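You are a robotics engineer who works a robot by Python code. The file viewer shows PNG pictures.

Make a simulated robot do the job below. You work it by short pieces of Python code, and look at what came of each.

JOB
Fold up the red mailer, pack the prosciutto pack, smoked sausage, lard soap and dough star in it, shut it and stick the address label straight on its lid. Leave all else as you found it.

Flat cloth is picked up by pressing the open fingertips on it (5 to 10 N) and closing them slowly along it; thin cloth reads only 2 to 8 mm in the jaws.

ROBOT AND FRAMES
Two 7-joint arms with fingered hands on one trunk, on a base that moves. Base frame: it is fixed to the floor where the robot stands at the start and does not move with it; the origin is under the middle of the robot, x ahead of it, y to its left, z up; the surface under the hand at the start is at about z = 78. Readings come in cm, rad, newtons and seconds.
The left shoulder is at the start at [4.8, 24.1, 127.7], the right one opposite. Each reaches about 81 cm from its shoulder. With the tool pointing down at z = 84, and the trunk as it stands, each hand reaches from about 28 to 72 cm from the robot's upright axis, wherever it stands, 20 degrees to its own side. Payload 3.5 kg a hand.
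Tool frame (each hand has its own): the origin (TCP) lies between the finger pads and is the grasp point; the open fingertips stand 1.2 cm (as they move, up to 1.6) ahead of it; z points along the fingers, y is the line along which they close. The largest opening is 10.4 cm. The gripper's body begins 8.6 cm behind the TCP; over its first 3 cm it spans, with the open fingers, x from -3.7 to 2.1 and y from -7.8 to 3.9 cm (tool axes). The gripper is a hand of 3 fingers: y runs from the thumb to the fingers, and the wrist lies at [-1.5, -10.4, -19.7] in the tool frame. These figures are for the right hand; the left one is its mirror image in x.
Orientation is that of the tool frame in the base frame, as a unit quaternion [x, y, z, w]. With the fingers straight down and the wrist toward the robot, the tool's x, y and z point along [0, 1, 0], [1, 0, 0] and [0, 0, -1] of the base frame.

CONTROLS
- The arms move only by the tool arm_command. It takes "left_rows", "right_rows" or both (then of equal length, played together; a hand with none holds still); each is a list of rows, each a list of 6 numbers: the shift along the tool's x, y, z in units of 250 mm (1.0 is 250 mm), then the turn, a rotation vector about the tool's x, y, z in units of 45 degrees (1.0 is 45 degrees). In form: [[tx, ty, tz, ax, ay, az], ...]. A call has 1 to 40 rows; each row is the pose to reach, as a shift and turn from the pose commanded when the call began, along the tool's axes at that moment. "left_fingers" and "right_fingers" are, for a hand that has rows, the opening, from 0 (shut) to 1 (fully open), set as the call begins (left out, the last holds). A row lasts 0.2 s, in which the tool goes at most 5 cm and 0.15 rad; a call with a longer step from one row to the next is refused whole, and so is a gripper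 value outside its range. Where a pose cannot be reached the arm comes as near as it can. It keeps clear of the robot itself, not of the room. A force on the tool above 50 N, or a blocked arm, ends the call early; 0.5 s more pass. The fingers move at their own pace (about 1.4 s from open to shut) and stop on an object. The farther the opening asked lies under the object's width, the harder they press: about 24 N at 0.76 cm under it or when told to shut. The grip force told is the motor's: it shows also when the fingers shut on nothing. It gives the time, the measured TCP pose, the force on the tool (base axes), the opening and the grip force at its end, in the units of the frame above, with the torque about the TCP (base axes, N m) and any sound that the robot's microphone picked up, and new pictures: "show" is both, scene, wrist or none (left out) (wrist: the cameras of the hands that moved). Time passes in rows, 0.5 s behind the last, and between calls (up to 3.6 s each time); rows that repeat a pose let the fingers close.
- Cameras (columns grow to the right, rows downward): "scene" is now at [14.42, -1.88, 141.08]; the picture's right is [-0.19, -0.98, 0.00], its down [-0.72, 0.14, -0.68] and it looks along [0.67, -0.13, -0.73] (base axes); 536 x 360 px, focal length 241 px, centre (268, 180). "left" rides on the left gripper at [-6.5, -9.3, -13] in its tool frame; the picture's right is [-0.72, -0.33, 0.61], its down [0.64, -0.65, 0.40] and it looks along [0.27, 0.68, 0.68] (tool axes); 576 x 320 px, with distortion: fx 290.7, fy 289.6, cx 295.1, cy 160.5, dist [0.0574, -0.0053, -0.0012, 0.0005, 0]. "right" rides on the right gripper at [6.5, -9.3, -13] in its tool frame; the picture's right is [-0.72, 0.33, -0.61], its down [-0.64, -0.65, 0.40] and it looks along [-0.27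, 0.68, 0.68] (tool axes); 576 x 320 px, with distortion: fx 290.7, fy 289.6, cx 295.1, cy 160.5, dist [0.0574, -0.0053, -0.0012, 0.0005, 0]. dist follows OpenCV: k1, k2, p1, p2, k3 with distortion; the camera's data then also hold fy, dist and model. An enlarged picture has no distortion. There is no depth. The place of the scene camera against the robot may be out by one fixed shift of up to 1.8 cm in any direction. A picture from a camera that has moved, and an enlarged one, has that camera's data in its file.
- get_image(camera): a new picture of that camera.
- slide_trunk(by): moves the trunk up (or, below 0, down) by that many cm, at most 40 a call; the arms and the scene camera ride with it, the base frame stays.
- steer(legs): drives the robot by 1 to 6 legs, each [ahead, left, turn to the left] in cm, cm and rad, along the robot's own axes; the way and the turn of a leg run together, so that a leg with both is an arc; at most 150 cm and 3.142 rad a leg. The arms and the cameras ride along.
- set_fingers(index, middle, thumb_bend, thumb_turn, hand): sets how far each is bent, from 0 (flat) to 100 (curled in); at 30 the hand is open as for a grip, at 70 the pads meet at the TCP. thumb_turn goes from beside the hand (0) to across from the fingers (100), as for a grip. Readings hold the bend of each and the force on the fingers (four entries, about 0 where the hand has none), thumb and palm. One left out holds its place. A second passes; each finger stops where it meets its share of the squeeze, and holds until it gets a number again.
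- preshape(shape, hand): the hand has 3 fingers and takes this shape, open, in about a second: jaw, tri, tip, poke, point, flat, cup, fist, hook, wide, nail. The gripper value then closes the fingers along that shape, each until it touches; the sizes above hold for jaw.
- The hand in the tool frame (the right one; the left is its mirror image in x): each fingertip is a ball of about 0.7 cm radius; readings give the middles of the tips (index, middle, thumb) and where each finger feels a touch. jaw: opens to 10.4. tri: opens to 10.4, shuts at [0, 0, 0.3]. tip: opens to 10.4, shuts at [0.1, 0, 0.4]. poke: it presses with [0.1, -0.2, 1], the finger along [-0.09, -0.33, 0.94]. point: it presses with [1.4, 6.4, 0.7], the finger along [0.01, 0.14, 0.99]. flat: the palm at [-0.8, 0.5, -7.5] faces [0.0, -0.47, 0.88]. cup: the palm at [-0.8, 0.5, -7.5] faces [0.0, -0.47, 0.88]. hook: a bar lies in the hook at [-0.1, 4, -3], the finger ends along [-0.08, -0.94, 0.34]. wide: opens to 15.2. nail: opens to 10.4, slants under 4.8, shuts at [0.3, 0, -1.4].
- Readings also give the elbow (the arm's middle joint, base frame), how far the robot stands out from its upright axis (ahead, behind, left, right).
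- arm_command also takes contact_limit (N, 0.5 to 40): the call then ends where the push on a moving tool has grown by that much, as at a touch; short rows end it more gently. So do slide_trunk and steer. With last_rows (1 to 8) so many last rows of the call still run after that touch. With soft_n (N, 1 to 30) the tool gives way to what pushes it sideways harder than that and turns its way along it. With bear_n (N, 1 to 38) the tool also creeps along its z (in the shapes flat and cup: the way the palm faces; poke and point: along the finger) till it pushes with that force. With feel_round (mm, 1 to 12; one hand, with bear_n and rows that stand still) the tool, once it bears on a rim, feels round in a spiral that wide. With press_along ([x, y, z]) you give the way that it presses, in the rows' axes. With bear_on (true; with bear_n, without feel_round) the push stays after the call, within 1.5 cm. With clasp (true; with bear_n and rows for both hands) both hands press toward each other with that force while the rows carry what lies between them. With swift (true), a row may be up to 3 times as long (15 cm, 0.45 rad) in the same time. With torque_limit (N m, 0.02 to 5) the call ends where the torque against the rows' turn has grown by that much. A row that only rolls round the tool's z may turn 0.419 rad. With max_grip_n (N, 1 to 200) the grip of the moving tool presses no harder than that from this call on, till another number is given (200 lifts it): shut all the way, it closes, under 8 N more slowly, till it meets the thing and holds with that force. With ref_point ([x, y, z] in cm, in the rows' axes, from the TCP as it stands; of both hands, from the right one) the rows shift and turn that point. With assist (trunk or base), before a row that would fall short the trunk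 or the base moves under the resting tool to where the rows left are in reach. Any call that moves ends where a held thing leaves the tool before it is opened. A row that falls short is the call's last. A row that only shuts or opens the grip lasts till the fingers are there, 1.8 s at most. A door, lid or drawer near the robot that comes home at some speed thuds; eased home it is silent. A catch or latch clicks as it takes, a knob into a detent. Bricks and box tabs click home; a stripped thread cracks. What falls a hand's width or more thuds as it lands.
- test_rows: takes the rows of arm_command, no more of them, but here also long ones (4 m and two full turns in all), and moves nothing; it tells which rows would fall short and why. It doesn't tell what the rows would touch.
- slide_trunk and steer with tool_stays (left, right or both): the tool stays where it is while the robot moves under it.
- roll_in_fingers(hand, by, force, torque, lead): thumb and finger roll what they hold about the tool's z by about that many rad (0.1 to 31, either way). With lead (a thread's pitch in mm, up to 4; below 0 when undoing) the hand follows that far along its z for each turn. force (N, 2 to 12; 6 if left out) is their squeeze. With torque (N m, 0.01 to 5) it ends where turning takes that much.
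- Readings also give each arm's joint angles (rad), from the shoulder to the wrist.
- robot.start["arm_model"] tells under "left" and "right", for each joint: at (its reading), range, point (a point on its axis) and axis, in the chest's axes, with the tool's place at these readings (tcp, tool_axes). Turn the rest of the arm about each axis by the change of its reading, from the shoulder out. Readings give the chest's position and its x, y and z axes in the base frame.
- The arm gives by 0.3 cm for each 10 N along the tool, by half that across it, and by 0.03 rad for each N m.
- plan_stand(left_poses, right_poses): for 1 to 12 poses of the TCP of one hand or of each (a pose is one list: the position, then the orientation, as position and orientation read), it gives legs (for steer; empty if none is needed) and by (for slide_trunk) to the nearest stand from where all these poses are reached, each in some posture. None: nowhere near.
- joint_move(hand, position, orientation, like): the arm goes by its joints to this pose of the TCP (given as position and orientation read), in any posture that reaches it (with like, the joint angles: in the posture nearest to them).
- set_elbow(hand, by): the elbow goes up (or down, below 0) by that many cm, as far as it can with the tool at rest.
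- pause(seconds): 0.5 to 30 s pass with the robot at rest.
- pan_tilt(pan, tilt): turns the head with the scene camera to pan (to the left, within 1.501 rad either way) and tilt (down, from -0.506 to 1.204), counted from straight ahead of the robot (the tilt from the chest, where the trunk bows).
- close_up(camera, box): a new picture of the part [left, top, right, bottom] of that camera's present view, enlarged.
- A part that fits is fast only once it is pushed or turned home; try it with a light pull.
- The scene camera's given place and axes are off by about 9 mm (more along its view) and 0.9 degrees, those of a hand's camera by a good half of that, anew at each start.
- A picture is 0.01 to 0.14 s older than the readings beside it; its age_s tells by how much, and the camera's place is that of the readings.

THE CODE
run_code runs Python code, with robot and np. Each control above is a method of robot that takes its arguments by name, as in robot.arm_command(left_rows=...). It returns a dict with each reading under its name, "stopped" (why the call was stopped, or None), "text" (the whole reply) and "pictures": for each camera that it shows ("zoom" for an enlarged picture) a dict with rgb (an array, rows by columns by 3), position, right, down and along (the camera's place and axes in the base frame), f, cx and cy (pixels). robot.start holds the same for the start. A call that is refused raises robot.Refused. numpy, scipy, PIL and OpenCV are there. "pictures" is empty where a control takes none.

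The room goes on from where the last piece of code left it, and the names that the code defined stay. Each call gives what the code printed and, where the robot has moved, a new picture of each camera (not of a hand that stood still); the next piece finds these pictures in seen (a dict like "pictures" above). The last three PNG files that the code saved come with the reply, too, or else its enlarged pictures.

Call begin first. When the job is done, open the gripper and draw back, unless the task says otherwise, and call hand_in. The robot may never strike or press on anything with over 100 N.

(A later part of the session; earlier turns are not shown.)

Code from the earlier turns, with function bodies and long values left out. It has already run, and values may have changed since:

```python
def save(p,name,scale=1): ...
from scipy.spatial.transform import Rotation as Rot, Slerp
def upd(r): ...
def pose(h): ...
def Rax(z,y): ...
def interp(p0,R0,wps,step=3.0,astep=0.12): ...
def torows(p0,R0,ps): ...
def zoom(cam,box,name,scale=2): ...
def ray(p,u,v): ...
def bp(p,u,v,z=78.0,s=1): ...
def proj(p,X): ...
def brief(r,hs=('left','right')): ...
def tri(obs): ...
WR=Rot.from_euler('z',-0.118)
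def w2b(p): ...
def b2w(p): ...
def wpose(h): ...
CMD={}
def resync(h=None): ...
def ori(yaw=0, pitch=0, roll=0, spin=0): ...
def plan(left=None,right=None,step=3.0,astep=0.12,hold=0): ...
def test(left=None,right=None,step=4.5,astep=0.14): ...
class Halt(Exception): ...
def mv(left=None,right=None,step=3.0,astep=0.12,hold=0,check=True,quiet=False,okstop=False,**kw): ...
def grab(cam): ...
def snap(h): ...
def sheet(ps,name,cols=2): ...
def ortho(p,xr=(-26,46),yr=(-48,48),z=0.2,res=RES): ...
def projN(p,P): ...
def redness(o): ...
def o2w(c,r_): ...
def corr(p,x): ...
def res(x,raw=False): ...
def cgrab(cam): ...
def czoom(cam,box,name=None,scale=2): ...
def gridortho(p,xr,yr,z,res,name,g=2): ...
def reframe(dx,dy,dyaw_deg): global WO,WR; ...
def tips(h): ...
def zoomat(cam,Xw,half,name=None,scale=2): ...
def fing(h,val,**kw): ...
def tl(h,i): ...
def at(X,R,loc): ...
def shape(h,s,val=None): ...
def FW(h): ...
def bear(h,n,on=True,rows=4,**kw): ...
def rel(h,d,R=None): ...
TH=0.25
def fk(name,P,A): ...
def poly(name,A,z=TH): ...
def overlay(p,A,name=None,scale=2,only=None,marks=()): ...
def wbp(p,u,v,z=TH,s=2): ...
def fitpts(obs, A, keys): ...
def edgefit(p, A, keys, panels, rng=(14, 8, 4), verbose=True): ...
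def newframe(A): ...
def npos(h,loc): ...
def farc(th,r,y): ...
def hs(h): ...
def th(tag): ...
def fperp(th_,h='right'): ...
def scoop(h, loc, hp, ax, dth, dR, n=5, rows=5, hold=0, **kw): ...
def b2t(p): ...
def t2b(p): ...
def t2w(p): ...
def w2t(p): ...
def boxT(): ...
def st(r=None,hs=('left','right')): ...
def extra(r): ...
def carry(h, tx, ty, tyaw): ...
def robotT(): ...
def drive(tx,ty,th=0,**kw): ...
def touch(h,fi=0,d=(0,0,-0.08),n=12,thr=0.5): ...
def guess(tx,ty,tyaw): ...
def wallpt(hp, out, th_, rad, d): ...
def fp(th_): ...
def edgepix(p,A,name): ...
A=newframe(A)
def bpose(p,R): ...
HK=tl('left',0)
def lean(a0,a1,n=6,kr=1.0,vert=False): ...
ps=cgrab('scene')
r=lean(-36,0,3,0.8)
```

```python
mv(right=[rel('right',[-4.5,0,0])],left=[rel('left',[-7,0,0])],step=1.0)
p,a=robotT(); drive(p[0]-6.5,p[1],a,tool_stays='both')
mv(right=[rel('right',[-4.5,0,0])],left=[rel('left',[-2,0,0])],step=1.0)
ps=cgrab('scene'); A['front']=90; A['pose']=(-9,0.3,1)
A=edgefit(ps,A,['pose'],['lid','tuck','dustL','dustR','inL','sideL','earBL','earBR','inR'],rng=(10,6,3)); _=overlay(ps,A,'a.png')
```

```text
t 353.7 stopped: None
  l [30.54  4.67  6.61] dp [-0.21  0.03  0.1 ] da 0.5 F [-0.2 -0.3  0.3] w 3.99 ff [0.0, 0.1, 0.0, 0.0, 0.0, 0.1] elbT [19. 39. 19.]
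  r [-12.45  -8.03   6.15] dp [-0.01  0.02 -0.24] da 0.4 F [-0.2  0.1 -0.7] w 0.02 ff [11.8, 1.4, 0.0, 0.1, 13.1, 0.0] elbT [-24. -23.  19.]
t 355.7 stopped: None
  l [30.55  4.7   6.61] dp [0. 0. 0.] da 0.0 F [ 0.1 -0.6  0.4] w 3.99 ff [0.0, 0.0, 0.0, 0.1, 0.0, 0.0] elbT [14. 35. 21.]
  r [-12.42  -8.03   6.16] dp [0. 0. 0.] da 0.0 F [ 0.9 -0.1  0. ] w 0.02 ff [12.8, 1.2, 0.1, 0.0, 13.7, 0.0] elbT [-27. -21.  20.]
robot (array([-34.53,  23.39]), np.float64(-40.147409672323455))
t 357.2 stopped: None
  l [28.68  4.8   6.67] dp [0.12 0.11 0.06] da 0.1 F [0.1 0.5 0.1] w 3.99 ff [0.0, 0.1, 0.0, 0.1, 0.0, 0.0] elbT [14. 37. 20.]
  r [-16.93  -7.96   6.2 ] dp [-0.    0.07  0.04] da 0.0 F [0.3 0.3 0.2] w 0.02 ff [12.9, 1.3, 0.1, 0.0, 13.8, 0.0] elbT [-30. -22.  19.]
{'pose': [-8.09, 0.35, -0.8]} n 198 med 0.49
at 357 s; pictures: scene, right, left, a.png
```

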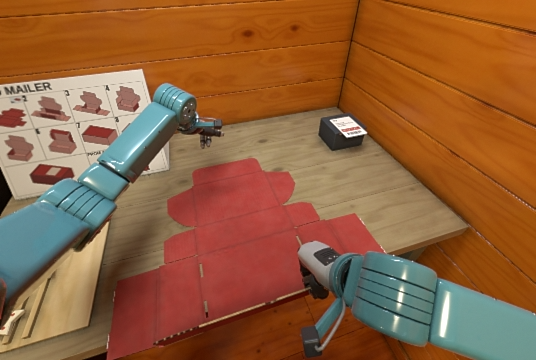

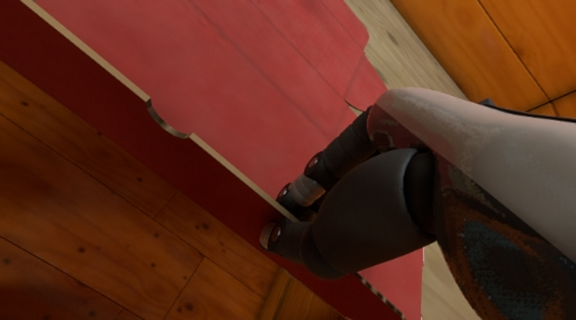

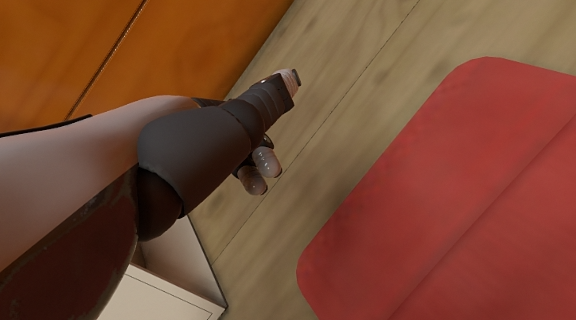

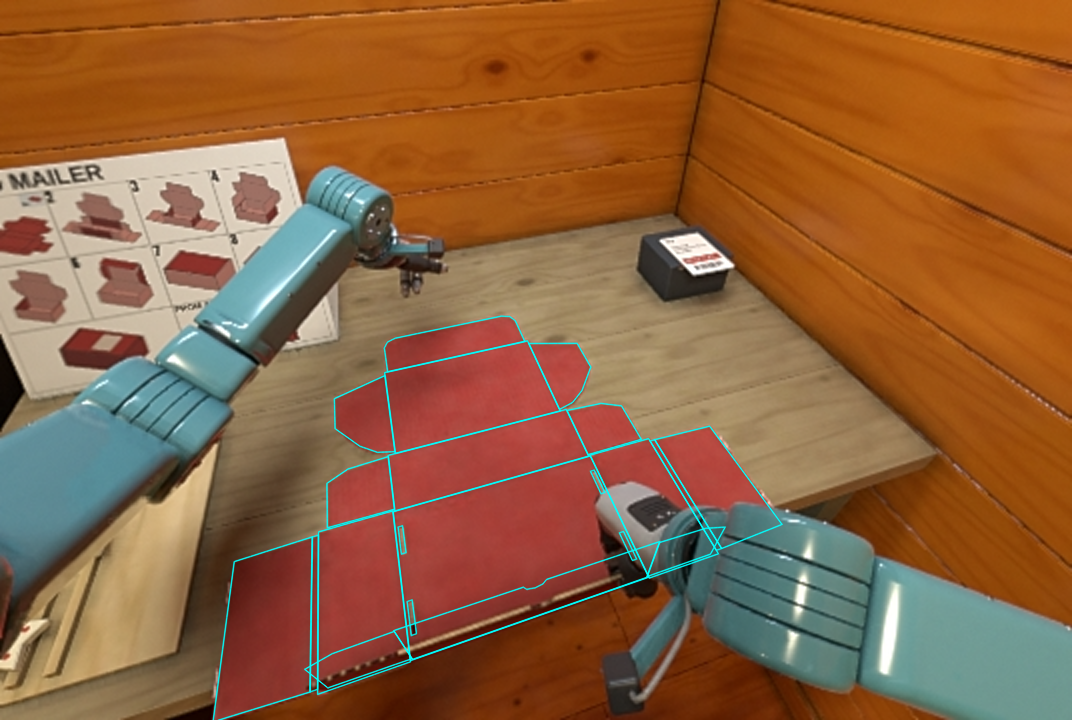

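```python
A['front']=82; A=newframe(A); print(boxT()); resync()
mv(left=[at([41,3,6],ori(-15,-5),HK),at([41,3,1.9],ori(-15,-5),HK)],step=1.5); print(tips('left'))
for i in range(3):
    r=mv(right=[rel('right',[0,0,-0.35])],step=0.15,hold=3)
sheet([overlay(cgrab('left'),A,scale=1.5),overlay(cgrab('scene'),A,scale=1.5)],'a.png')
```

```text
(array([5.16, 9.65]), 0.29)
t 358.8 stopped: None
  l [37.71  4.48  0.4 ] dp [-0.04 -0.15 -0.11] da 0.2 F [-0.6 -0.6 -0.4] w 3.99 ff [0.0, 0.0, 0.1, 0.1, 0.0, 0.0] elbT [13. 35. 19.]
[[40.96  2.84  1.78]
 [41.57  4.6   1.1 ]
 [41.43 -1.65  4.15]]
t 360.0 stopped: None
  r [-8.79 -8.53  6.17] dp [-0.06 -0.1   0.32] da 0.2 F [-1.4 -0.8  6.1] w 0.02 ff [11.1, 2.2, 0.1, 0.1, 13.6, 0.0] elbT [-30. -22.  19.]
t 361.3 stopped: None
  r [-8.84 -8.55  5.88] dp [-0.12 -0.12  0.38] da 0.2 F [-1.6 -1.2  7. ] w 0.02 ff [11.5, 2.2, 0.0, 0.0, 13.9, 0.0] elbT [-30. -23.  19.]
t 362.6 stopped: None
  r [-8.84 -8.48  5.53] dp [-0.11 -0.05  0.38] da 0.2 F [-2.8 -2.5  8.7] w 0.02 ff [11.8, 2.3, 0.1, 0.0, 14.4, 0.0] elbT [-30. -22.  19.]
at 363 s; pictures: scene, right, left, a.png
```

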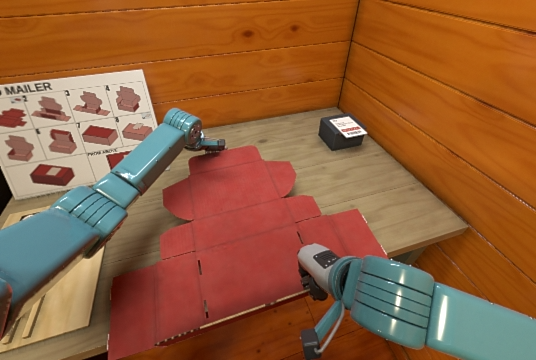

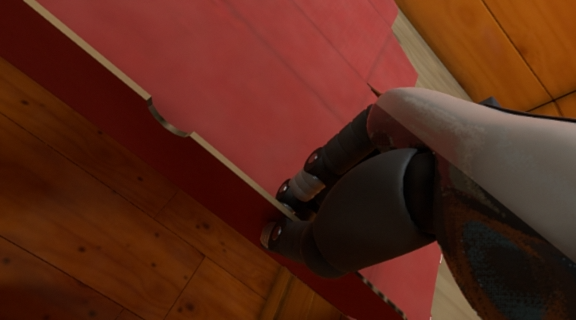

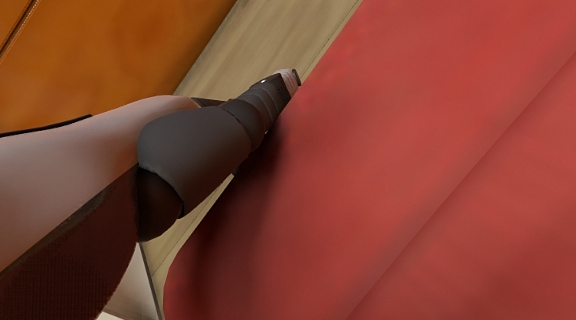

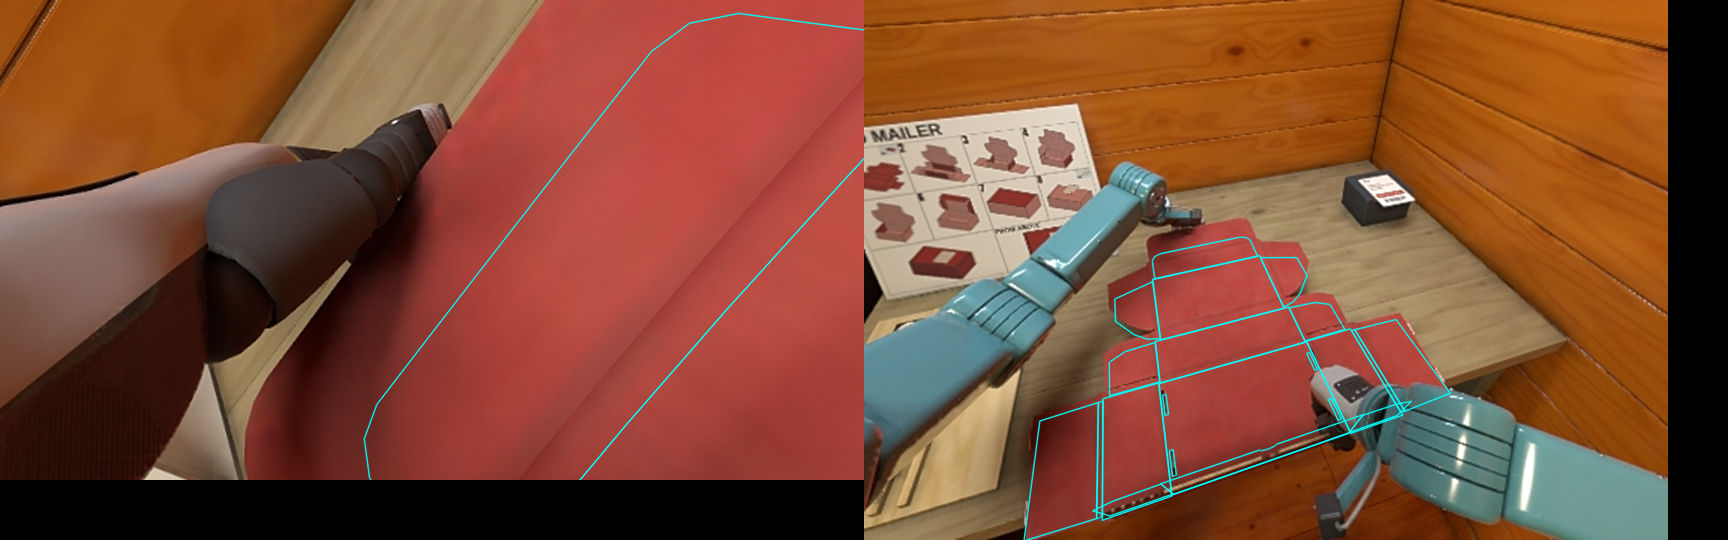

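```python
resync('left')
r=mv(left=[rel('left',[-3.2,0,0])],step=0.5); print(tips('left'),r.get('left_touch'))
r=mv(right=[rel('right',[0,0,1.0])],step=0.2,hold=2); print(r['left_finger forces'],r.get('left_touch'))
r=fing('right',0.45); r=upd(robot.pause(seconds=0.5)); st(r); print(r.get('left_touch'))
sheet([overlay(cgrab('left'),A,scale=1.5),overlay(cgrab('scene'),A,scale=1.5)],'a.png')
```

```text
t 365.2 stopped: None
  l [34.58  4.61  0.45] dp [0.03 0.02 0.01] da 0.1 F [ 0.2 -0.2 -0.1] w 3.99 ff [0.0, 0.1, 0.1, 0.1, 0.2, 0.0] elbT [12. 37. 17.]
[[37.83  2.97  1.85]
 [38.44  4.73  1.16]
 [38.32 -1.54  4.2 ]] None
t 367.0 stopped: None
  r [-8.76 -8.48  6.14] dp [-0.03 -0.05 -0.01] da 0.2 F [-0.2 -0.6  0.7] w 0.02 ff [9.3, 2.0, 0.1, 0.0, 11.6, 0.0] elbT [-30. -23.  20.]
[0.4, 0.1, 0.0, 0.0, 0.1, 0.0] [[-1.03, 4.0, -2.62], None, None]
t 369.3 stopped: None
  l [34.6   4.59  0.35] dp [ 0.06 -0.   -0.09] da 0.2 F [ 0.5  0.1 -0.1] w 3.99 ff [0.3, 0.0, 0.0, 0.1, 0.1, 0.1] elbT [12. 37. 17.]
  r [-8.76 -8.47  6.15] dp [-0.03 -0.04  0.  ] da 0.2 F [-0.5 -0.3  0. ] w 4.69 ff [0.1, 0.0, 0.0, 0.0, 0.0, 0.1] elbT [-30. -23.  20.]
[[-1.04, 4.02, -2.63], None, None]
at 369 s; pictures: scene, right, left, a.png
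```

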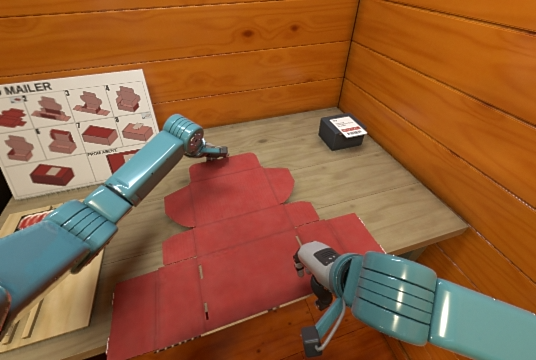

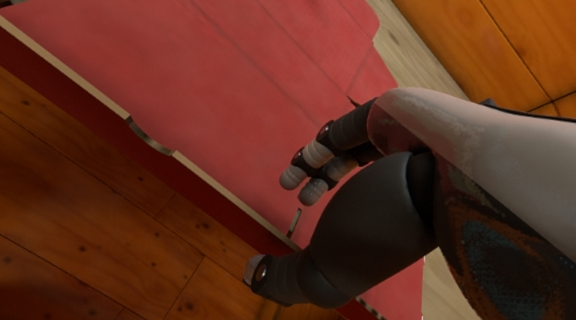

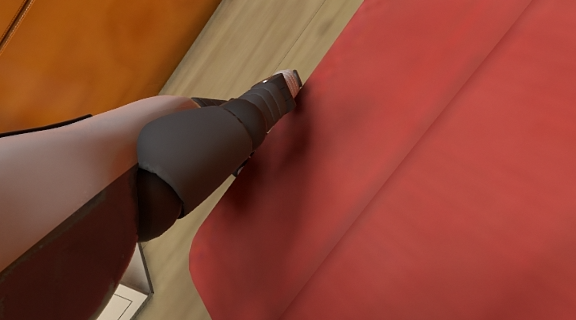

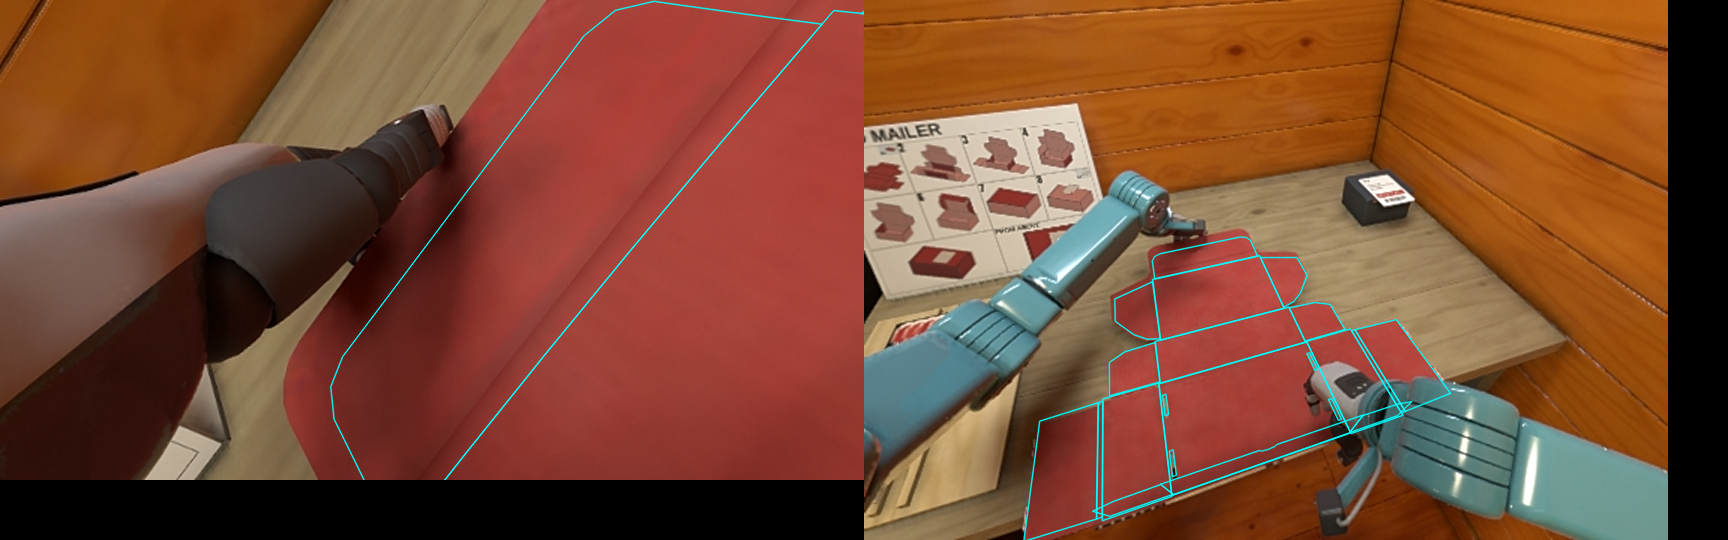

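```python
resync()
mv(right=[rel('right',[0,0,5]),([2.5,-7,11],ori(10,0)),([2.5,-7,3.2],None)],step=2.5)
r=bear('right',15,rows=10); print(tips('right'),r['left_finger forces'],r.get('left_touch'))
ps=cgrab('scene'); A=edgefit(ps,A,['pose'],['inL','sideL','inR','sideR'],rng=(6,3)); A=newframe(A); print(tips('left'))
def chain(t1,k2=None):
    t2=min(0.75*t1,22) if k2 is None else k2; t3=t2*0.25
    B=dict(A); B.update(back=t1,lid=t2,tuck=t3); return B
def hookpt(B,y,ins=1.0): return fk('tuck',[(38.7-ins,y,TH-0.98)],B)[0]
for t1 in (3,4,5): print(t1,hookpt(chain(t1),3))
```

```text
t 372.2 stopped: None
  r [ 2.39 -7.    3.09] dp [-0.11 -0.   -0.11] da 0.3 F [0.2 0.2 0. ] w 4.68 ff [0.0, 0.0, 0.0, 0.0, 0.1, 0.0] elbT [-24. -18.  20.]
t 374.6 stopped: None
  r [ 2.43 -7.04  1.54] dp [-0.02 -0.03  0.42] da 0.2 F [-1.1 -1.7 13.9] w 4.68 ff [2.8, 0.1, 0.0, 0.0, 10.9, 0.1] elbT [-24. -17.  19.]
[[ 5.35 -5.92  1.11]
 [ 5.46 -7.56  1.23]
 [-0.57 -7.58  1.23]] [0.4, 0.0, 0.0, 0.0, 0.0, 0.0] [[-0.91, 3.99, -2.66], None, None]
{'pose': [-0.09, 0.14, 1.23]} n 38 med 0.42
[[37.82  1.9   1.94]
 [38.58  3.66  1.19]
 [38.32 -2.61  4.22]]
3 [37.69  3.    1.75]
4 [37.63  3.    2.57]
5 [37.56  3.    3.39]
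at 375 s; pictures: scene, right
```

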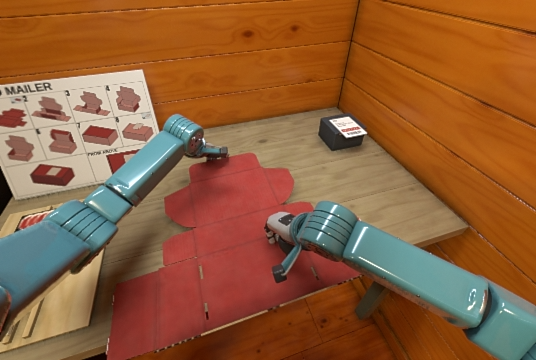

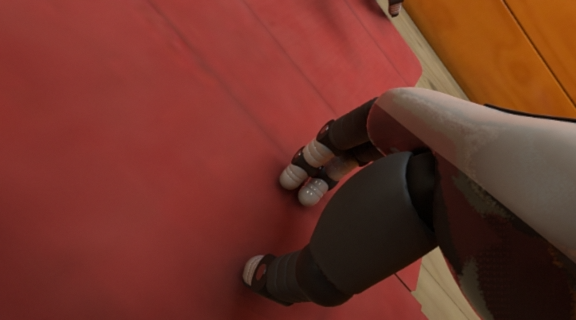

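```python
def lp_(t1,pt=-5,y=2.5): return at(hookpt(chain(t1),y),ori(-15,pt),HK)
print(test(left=[lp_(t,np.interp(t,[0,70],[-5,15])) for t in (10,20,35,50,70)]))
prev=3
for t1 in (10,20,32):
    r=mv(left=[lp_(t,np.interp(t,[0,70],[-5,15])) for t in np.linspace(prev,t1,5)[1:]],step=1.5,hold=2); prev=t1; print(tips('left')[0],r.get('left_touch'))
    if max(r['left_finger forces'])<0.25: break
ps=cgrab('scene'); sheet([overlay(cgrab('right'),chain(prev),scale=1.5),overlay(ps,chain(prev),scale=1.5)],'a.png')
```

```text
left hand would fall short: row 12 (row 12: joint 4, 6 at its end (1 is at the shoulder); short by 3.2 cm and 0.035 rad; the last pose is in reach with the trunk moved by -10.0 cm; with assist the robot looks for a place from which the rows are in reach)
t 375.9 stopped: None
  l [33.66  4.19  5.98] dp [0.03 0.07 0.1 ] da 0.3 F [-0.3  0.1 -0.4] w 4.02 ff [0.6, 0.0, 0.0, 0.1, 0.0, 0.0] elbT [12. 39. 18.]
[36.73  2.56  7.43] [[-0.92, 3.6, -2.42], None, None]
t 378.1 stopped: None
  l [30.38  4.17 13.39] dp [-0.13  0.07  0.1 ] da 0.3 F [-0.8  0.1 -0.8] w 4.02 ff [1.0, 0.0, 0.0, 0.0, 0.1, 0.0] elbT [13. 40. 20.]
[33.38  2.46 15.09] [[-0.9, 3.05, -2.1], None, None]
t 380.2 stopped: None
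  l [24.78  4.03 20.07] dp [-0.03 -0.04  0.1 ] da 0.1 F [ 0.3 -0.8  0. ] w 4.02 ff [1.1, 0.0, 0.0, 0.0, 0.0, 0.1] elbT [13. 39. 21.]
[27.63  2.49 21.91] [[-0.92, 2.77, -2.03], None, None]
at 380 s; pictures: scene, left, a.png
```

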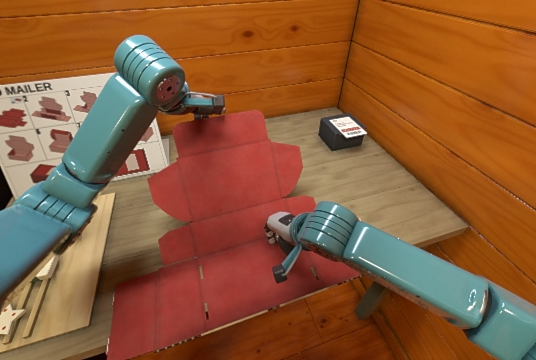

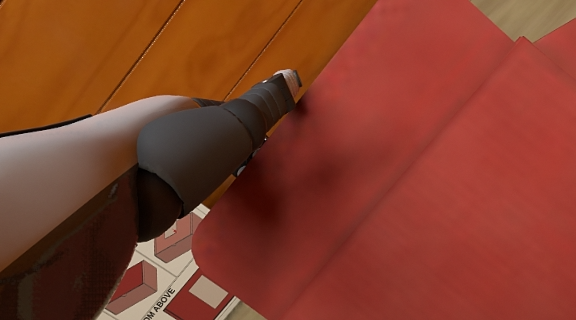

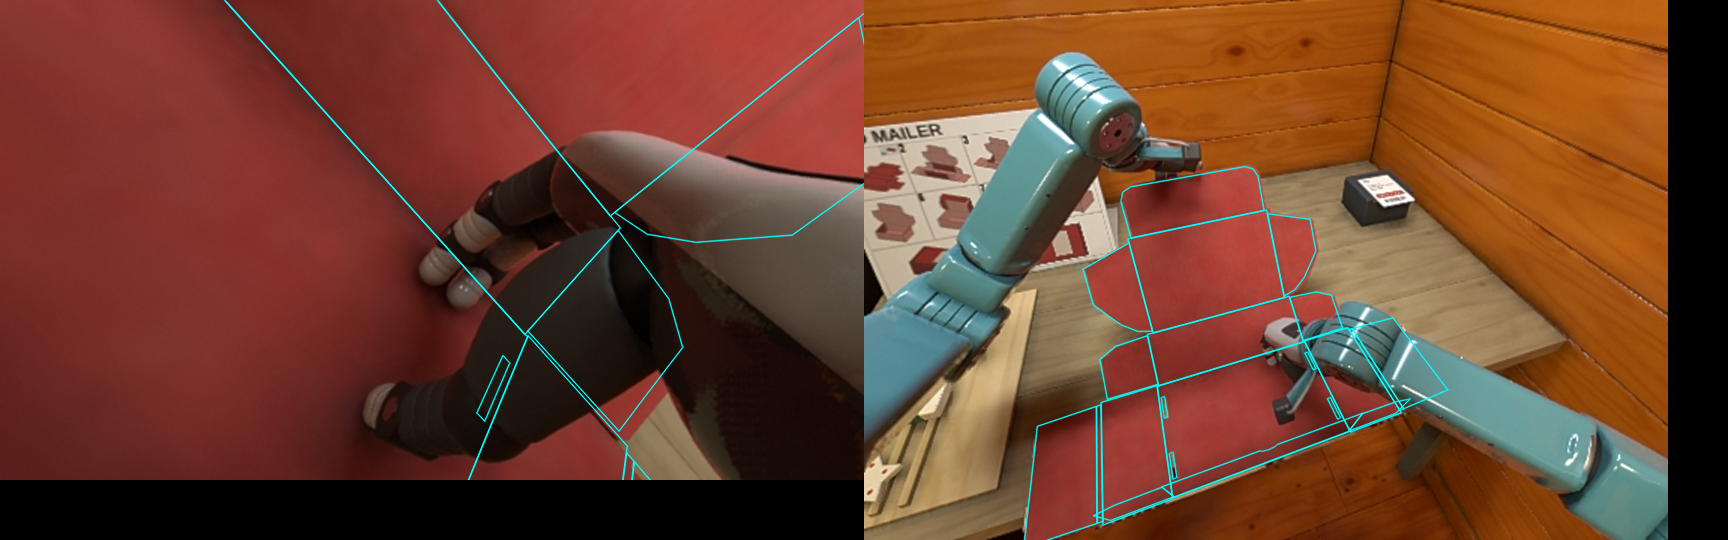

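```python
def lp_(t1,pt=-5,y=2.5,yaw=-15): return at(hookpt(chain(t1),y),ori(yaw,pt),HK)
w=[lp_(t,np.interp(t,[32,72],[4,45])) for t in np.linspace(32,72,11)[1:]]
print(test(left=w))
r=mv(left=w,step=1.5,hold=2); print(tips('left')[0],r.get('left_touch'))
ps=cgrab('scene'); sheet([overlay(cgrab('right'),chain(72),scale=1.5),overlay(ps,chain(72),scale=1.5)],'a.png')
```

```text
left hand would fall short: row 6, 7, 8, 9, 10 (row 6: joint 4, 6 at its end (1 is at the shoulder); short by 1.3 cm and 0.052 rad; the last pose is in reach with the trunk moved by 10.0 cm; with assist the robot looks for a place from which the rows are in reach)
left hand would fall short: row 6, 7, 8, 9, 10 (row 6: joint 4, 6 at its end (1 is at the shoulder); short by 1.3 cm and 0.052 rad; the last pose is in reach with the trunk moved by 10.0 cm; with assist the robot looks for a place from which the rows are in reach)
Traceback (most recent call last):
  File "code62", line 5, in <module>
    r=mv(left=w,step=1.5,hold=2); print(tips('left')[0],r.get('left_touch'))
  File "code12", line 49, in mv
    if not t.startswith('every row is in reach'): print(t); raise Halt('not in reach')
                                                            ^^^^^^^^^^^^^^^^^^^^^^^^^^
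Halt: not in reach
at 380 s; pictures: scene
```

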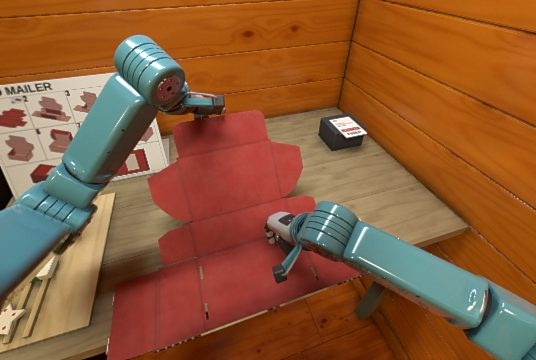

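```python
for pe,ye,yw in ((15,-5,-15),(30,-5,-30),(20,-6,-35),(5,-5,-30),(40,-6,-25)):
    w=[lp_(t,np.interp(t,[32,72],[4,pe]),np.interp(t,[32,65],[2.5,ye]),np.interp(t,[32,72],[-15,yw])) for t in np.linspace(32,72,11)[1:]]
    print(pe,ye,yw,test(left=w)[:150])
```

```text
15 -5 -15 every row is in reach
30 -5 -30 left hand would fall short: row 9, 10 (row 9: joint 4, 6 at its end (1 is at the shoulder); short by 0.7 cm and 0.017 rad; the last pose is in reach w
20 -6 -35 every row is in reach
5 -5 -30 every row is in reach
40 -6 -25 left hand would fall short: row 10 (row 10: joint 4, 6 at its end (1 is at the shoulder); short by 1.9 cm and 0.07 rad; the last pose is in reach with
at 380 s; pictures: scene
```

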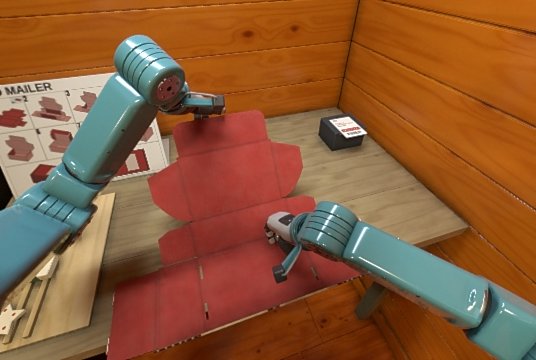

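```python
w=[lp_(t,np.interp(t,[32,72],[4,15]),np.interp(t,[32,65],[2.5,-5]),-15) for t in np.linspace(32,72,11)[1:]]
r=mv(left=w,step=1.5,hold=2); print(tips('left')[0],r.get('left_touch'))
im1=overlay(cgrab('scene'),chain(72),scale=1.5)
w=[at(hookpt(chain(t,np.interp(t,[36,72],[0,22])),-5,1.1),ori(-15,np.interp(t,[30,72],[4,15])),HK) for t in np.linspace(72,32,9)[1:]]
r=mv(left=w,step=2,hold=2); print(tips('left')[0],r.get('left_touch'))
sheet([im1,overlay(cgrab('scene'),chain(36,0),scale=1.5)],'a.png')
```

```text
t 385.4 stopped: None
  l [ 6.66 -3.41 27.17] dp [0.05 0.13 0.07] da 0.3 F [ 1.5 -0.8  0.2] w 4.02 ff [0.8, 0.1, 0.0, 0.0, 0.0, 0.0] elbT [16. 32. 44.]
[ 9.18 -4.92 29.61] [[-1.02, 2.75, -1.7], None, None]
t 389.0 stopped: None
  l [30.57 -3.38 13.33] dp [-0.02  0.05  0.15] da 0.2 F [ 1.1 -0.5  1.3] w 3.98 ff [0.0, 0.0, 0.1, 0.0, 1.7, 0.0] elbT [17. 38. 37.]
[33.36 -5.02 15.29] [None, None, [-4.89, 4.47, -3.59]]
at 389 s; pictures: scene, left, a.png
```

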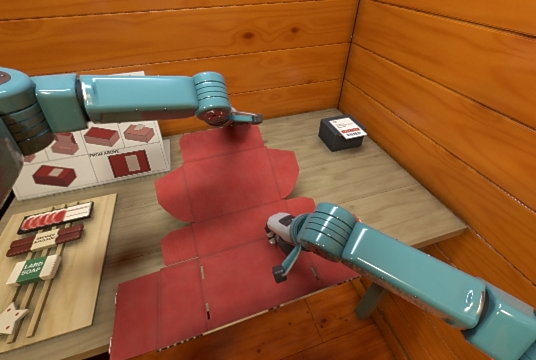

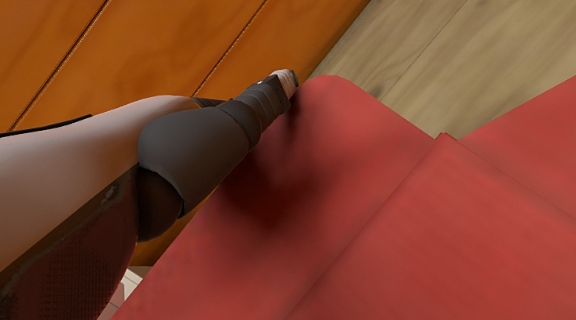

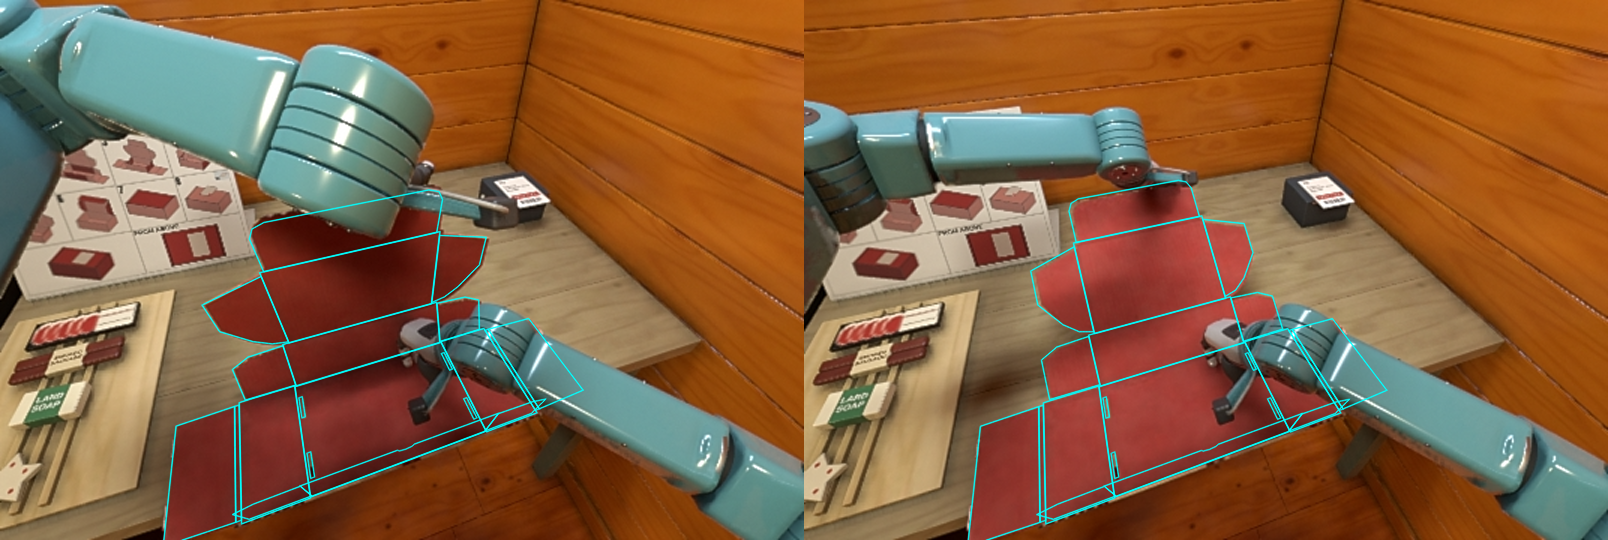

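```python
for t in (36,40,44,48,52):
    r=mv(left=[at(hookpt(chain(t,0),-5,0.9),ori(-15,5),HK)],step=2,hold=1,quiet=True); print(t,r['left_finger forces'])
    if r['left_finger forces'][4]<0.25: break
d=np.array([np.cos(np.radians(t)),0,np.sin(np.radians(t))])
mv(left=[rel('left',d*3.5)],step=1.2)
ps=cgrab('scene'); B=chain(t,0); B=edgefit(ps,B,['back','lid','tuck'],['back','lid','tuck','dustL','dustR','earBL','earBR'],rng=(10,6,3)); _=overlay(ps,B,'a.png')
```

```text
36 [0.1, 0.0, 0.0, 0.0, 0.0, 0.0]
t 390.9 stopped: None
  l [32.45 -3.43 17.33] dp [-0.05  0.    0.24] da 0.2 F [ 0.3 -0.5  0. ] w 3.98 ff [0.1, 0.0, 0.0, 0.0, 0.0, 0.0] elbT [17. 38. 39.]
{'back': 24.8, 'lid': 20.63, 'tuck': -6.88} n 100 med 0.56
at 391 s; pictures: scene, left, a.png
```

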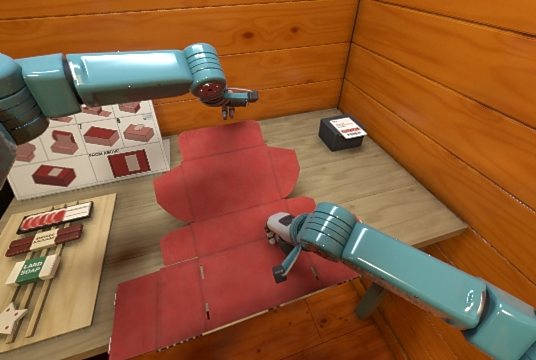

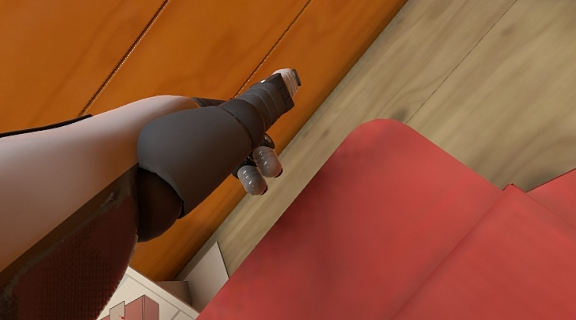

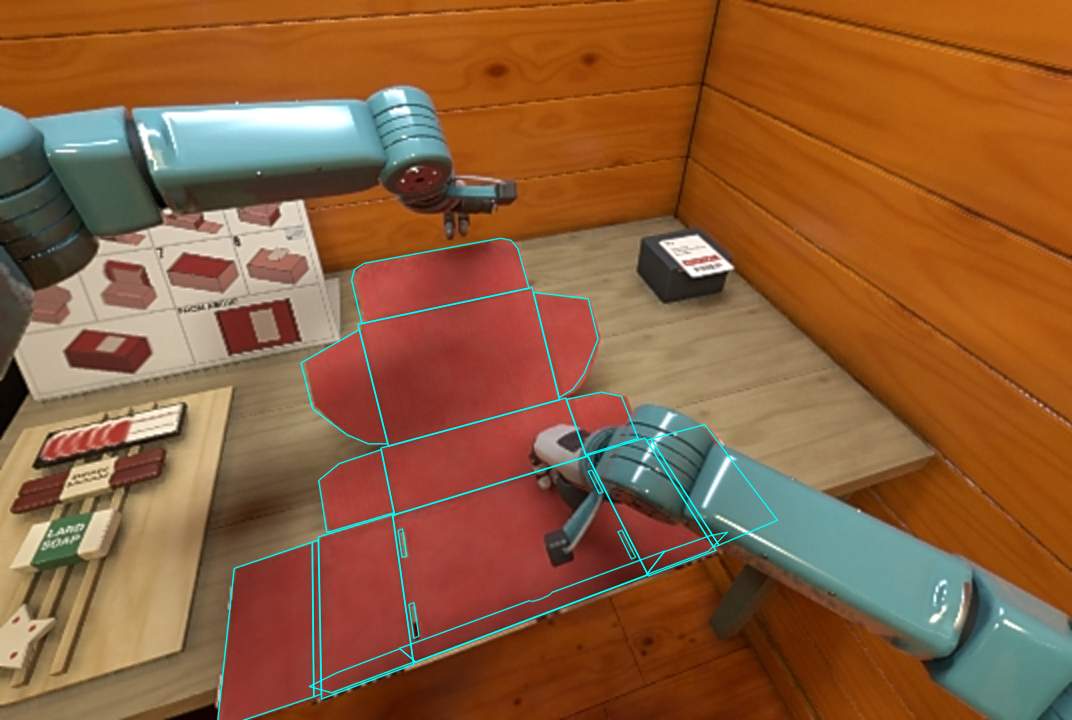

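```python
A=dict(B); resync('left')
mv(left=[rel('left',[0,0,7]),([22,14,26],ori(-20,5))])
r=upd(robot.set_elbow(hand='left',by=-12)); resync('left'); st(r,('left',))
mv(left=[([10,22,20],ori(-20,5))])
shape('left','wide'); hs('left')
drive(-38,12,-10,tool_stays='both')
r=upd(robot.pan_tilt(pan=0.1,tilt=0.8))
ps=cgrab('scene'); _=overlay(ps,A,'a.png')
```

```text
t 393.4 stopped: None
  l [22.24 14.02 25.85] dp [ 0.24  0.02 -0.15] da 0.2 F [ 0.2  0.4 -0.4] w 3.98 ff [0.0, 0.1, 0.0, 0.0, 0.0, 0.0] elbT [10. 56. 38.]
t 396.2 stopped: None
  l [22.1  14.18 25.85] dp [0. 0. 0.] da 0.0 F [-0.2 -0.6  0.2] w 3.98 ff [0.0, 0.1, 0.0, 0.0, 0.1, 0.0] elbT [12. 50. 26.]
left hand would fall short: row 2, 3, 4 (row 2: joint 4 at its end (1 is at the shoulder); short by 0.4 cm and 0.0 rad; the last pose is in reach with the trunk moved by -20.0 cm; with assist the robot looks for a place from which the rows are in reach)
Traceback (most recent call last):
  File "code66", line 5, in <module>
    mv(left=[([10,22,20],ori(-20,5))])
    ~~^^^^^^^^^^^^^^^^^^^^^^^^^^^^^^^^
  File "code12", line 49, in mv
    if not t.startswith('every row is in reach'): print(t); raise Halt('not in reach')
                                                            ^^^^^^^^^^^^^^^^^^^^^^^^^^
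Halt: not in reach
at 396 s; pictures: scene, left
```

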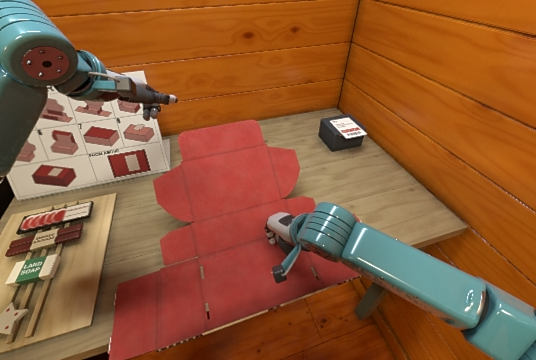

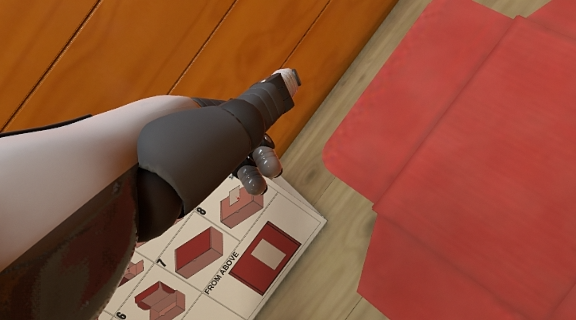

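```python
shape('left','wide'); hs('left')
drive(-38,13,-10,tool_stays='both')
r=upd(robot.pan_tilt(pan=0.1,tilt=0.8))
ps=cgrab('scene'); _=overlay(ps,A,'a.png')
```

```text
wide [15.0, 19.0, 0.0, 79.0] [[-0.52, 8.26, -1.41], [1.09, 7.79, -1.13], [-0.87, -7.74, -0.86]] 12.77 [0.0, 0.0, 0.0, 0.0, 0.0, 0.1]
t 404.6 stopped: None
  l [22.25 13.74 25.94] dp [0. 0. 0.] da 0.0 F [ 0.   0.4 -0.2] w 15.18 ff [0.0, 0.0, 0.0, 0.1, 0.1, 0.0] elbT [ 2. 45. 26.]
  r [ 2.5  -7.01  1.36] dp [0. 0. 0.] da 0.0 F [ 0.5  1.3 14.3] w 4.62 ff [1.9, 0.3, 0.1, 0.0, 12.6, 0.0] elbT [-14. -26.  18.]
robot (array([-38.46,  12.81]), np.float64(-10.410900105033733))
at 406 s; pictures: scene, left, a.png
```

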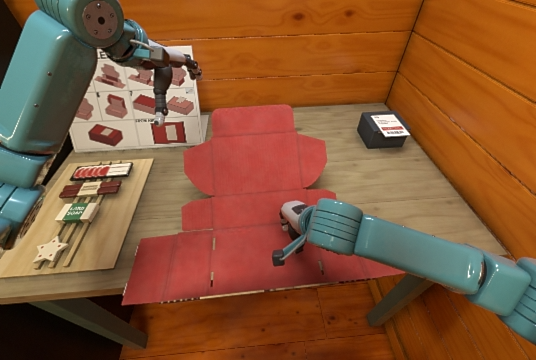

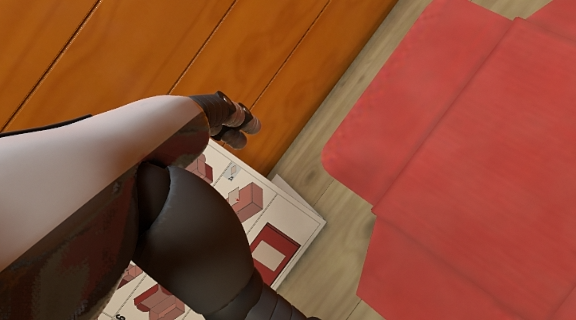

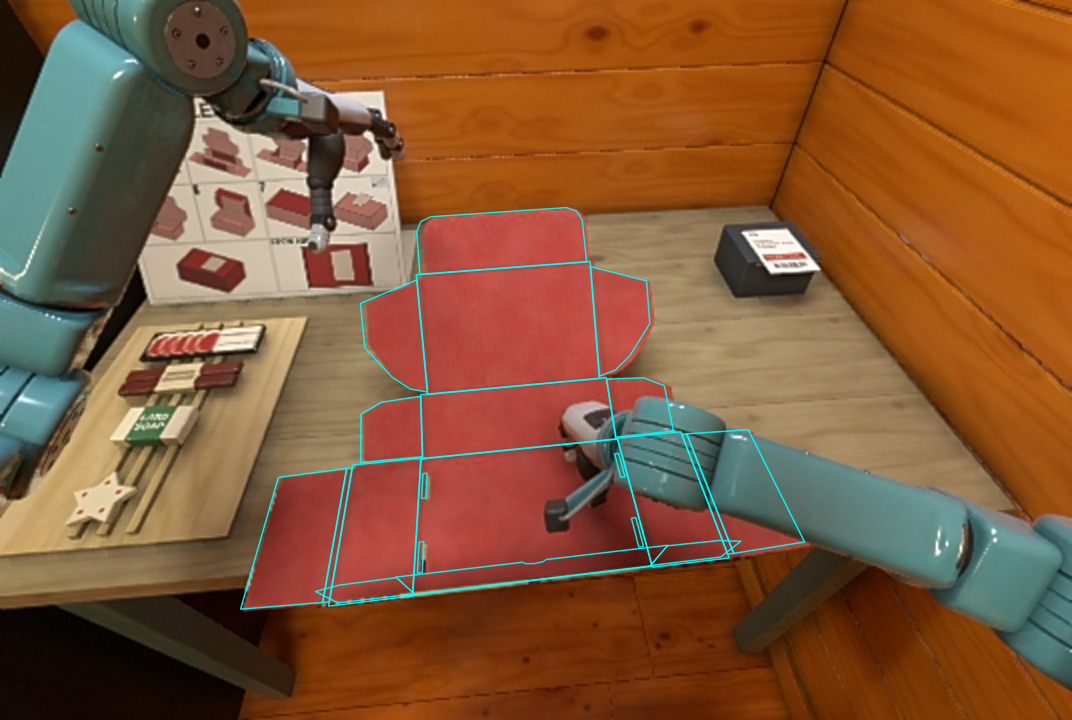

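```python
def sideo(psi,inc,s=1): return Rot.from_euler('y',-(psi-90),degrees=True)*ori(0,0,-s*(90-inc))
shape('left','jaw',0.45); hs('left')
IDX=tl('left',0); resync('left')
w=[([18,24,20],ori(0,0,-35)),at([19,23,8],sideo(65,15),IDX)]
print(test(left=w)); mv(left=w)
pl_=cgrab('left'); _=overlay(pl_,A,'a.png')
```

```text
jaw [52.0, 52.0, 53.0, 100.0] [[-0.68, 2.96, 0.41], [1.16, 3.0, 0.39], [0.04, -3.05, 0.42]] 4.53 [0.0, 0.0, 0.0, 0.1, 0.0, 0.1]
every row is in reach
t 412.4 stopped: None
  l [16.11 23.79  8.63] dp [ 0.02  0.22 -0.12] da 0.2 F [-0.3  0.1 -0.3] w 4.53 ff [0.1, 0.0, 0.1, 0.0, 0.0, 0.0] elbT [-15.  49.  11.]
at 412 s; pictures: scene, left, a.png
```

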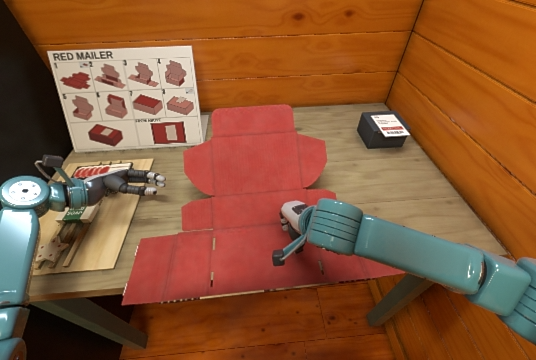

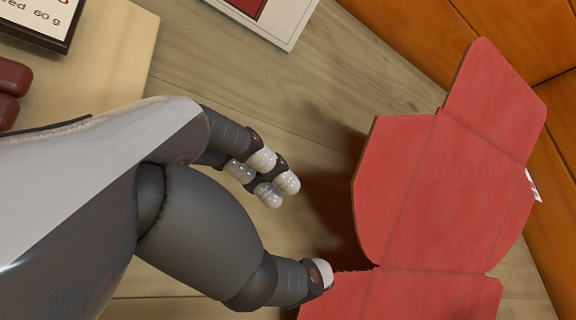

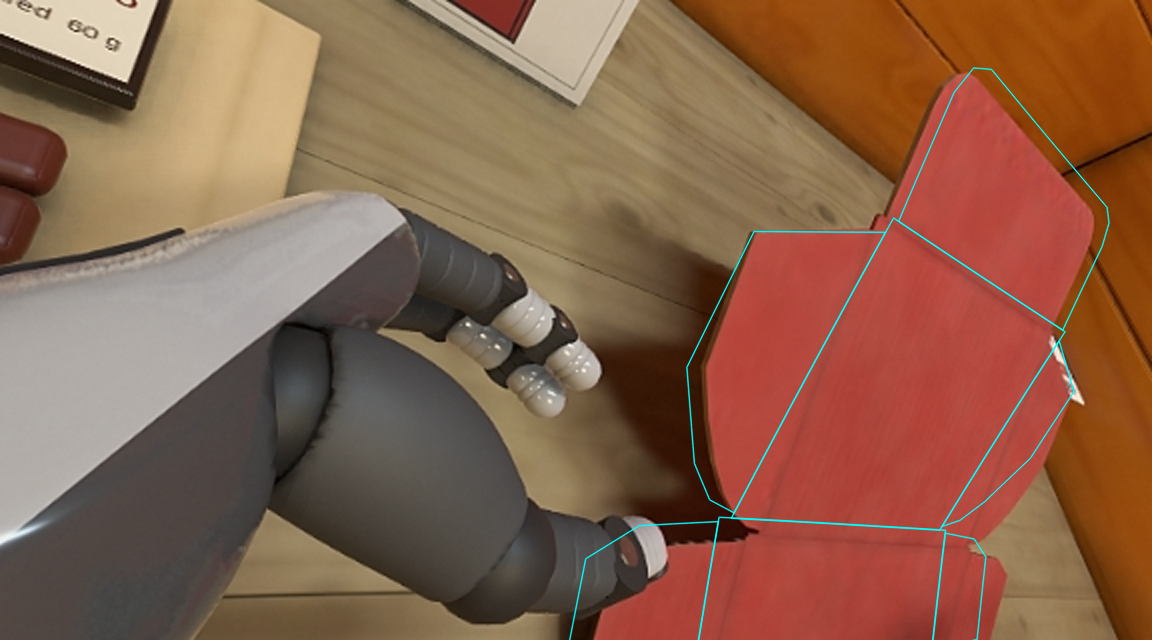

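```python
ps=czoom('scene',[110,90,410,310],'b.png')
A=edgefit(ps,A,['pose'],['inL','sideL','inR','sideR','spineL'],rng=(6,3))
obsL=[(pl_,'lid',(16,11.15),758,531),(pl_,'dustL',(28.2,18.4),755,234),(pl_,'dustL',(22.6,18.4),708,366),(pl_,'lid',(31.25,11.15),882,217),(pl_,'tuck',(38.1,10.1),956,78),(pl_,'tuck',(38.1,-10.1),1093,226),(pl_,'earBR',(14.2,-19.5),1006,572)]
B=fitpts(obsL,A,['back','lid','tuck'])
sheet([overlay(pl_,B,scale=1.5),overlay(ps,B,scale=1.6)],'a.png')
```

```text
{'pose': [-0.09, -0.29, -0.2]} n 48 med 0.35
{'back': 34.67, 'lid': 2.66, 'tuck': -0.81} res [ 2.3  0.9  1.3 -7.9 -4.2  1.1  1.8 -4.5 -0.7 -9.7 -0.2 -6.  -0.5 -5.7]
at 412 s; pictures: b.png, a.png
```

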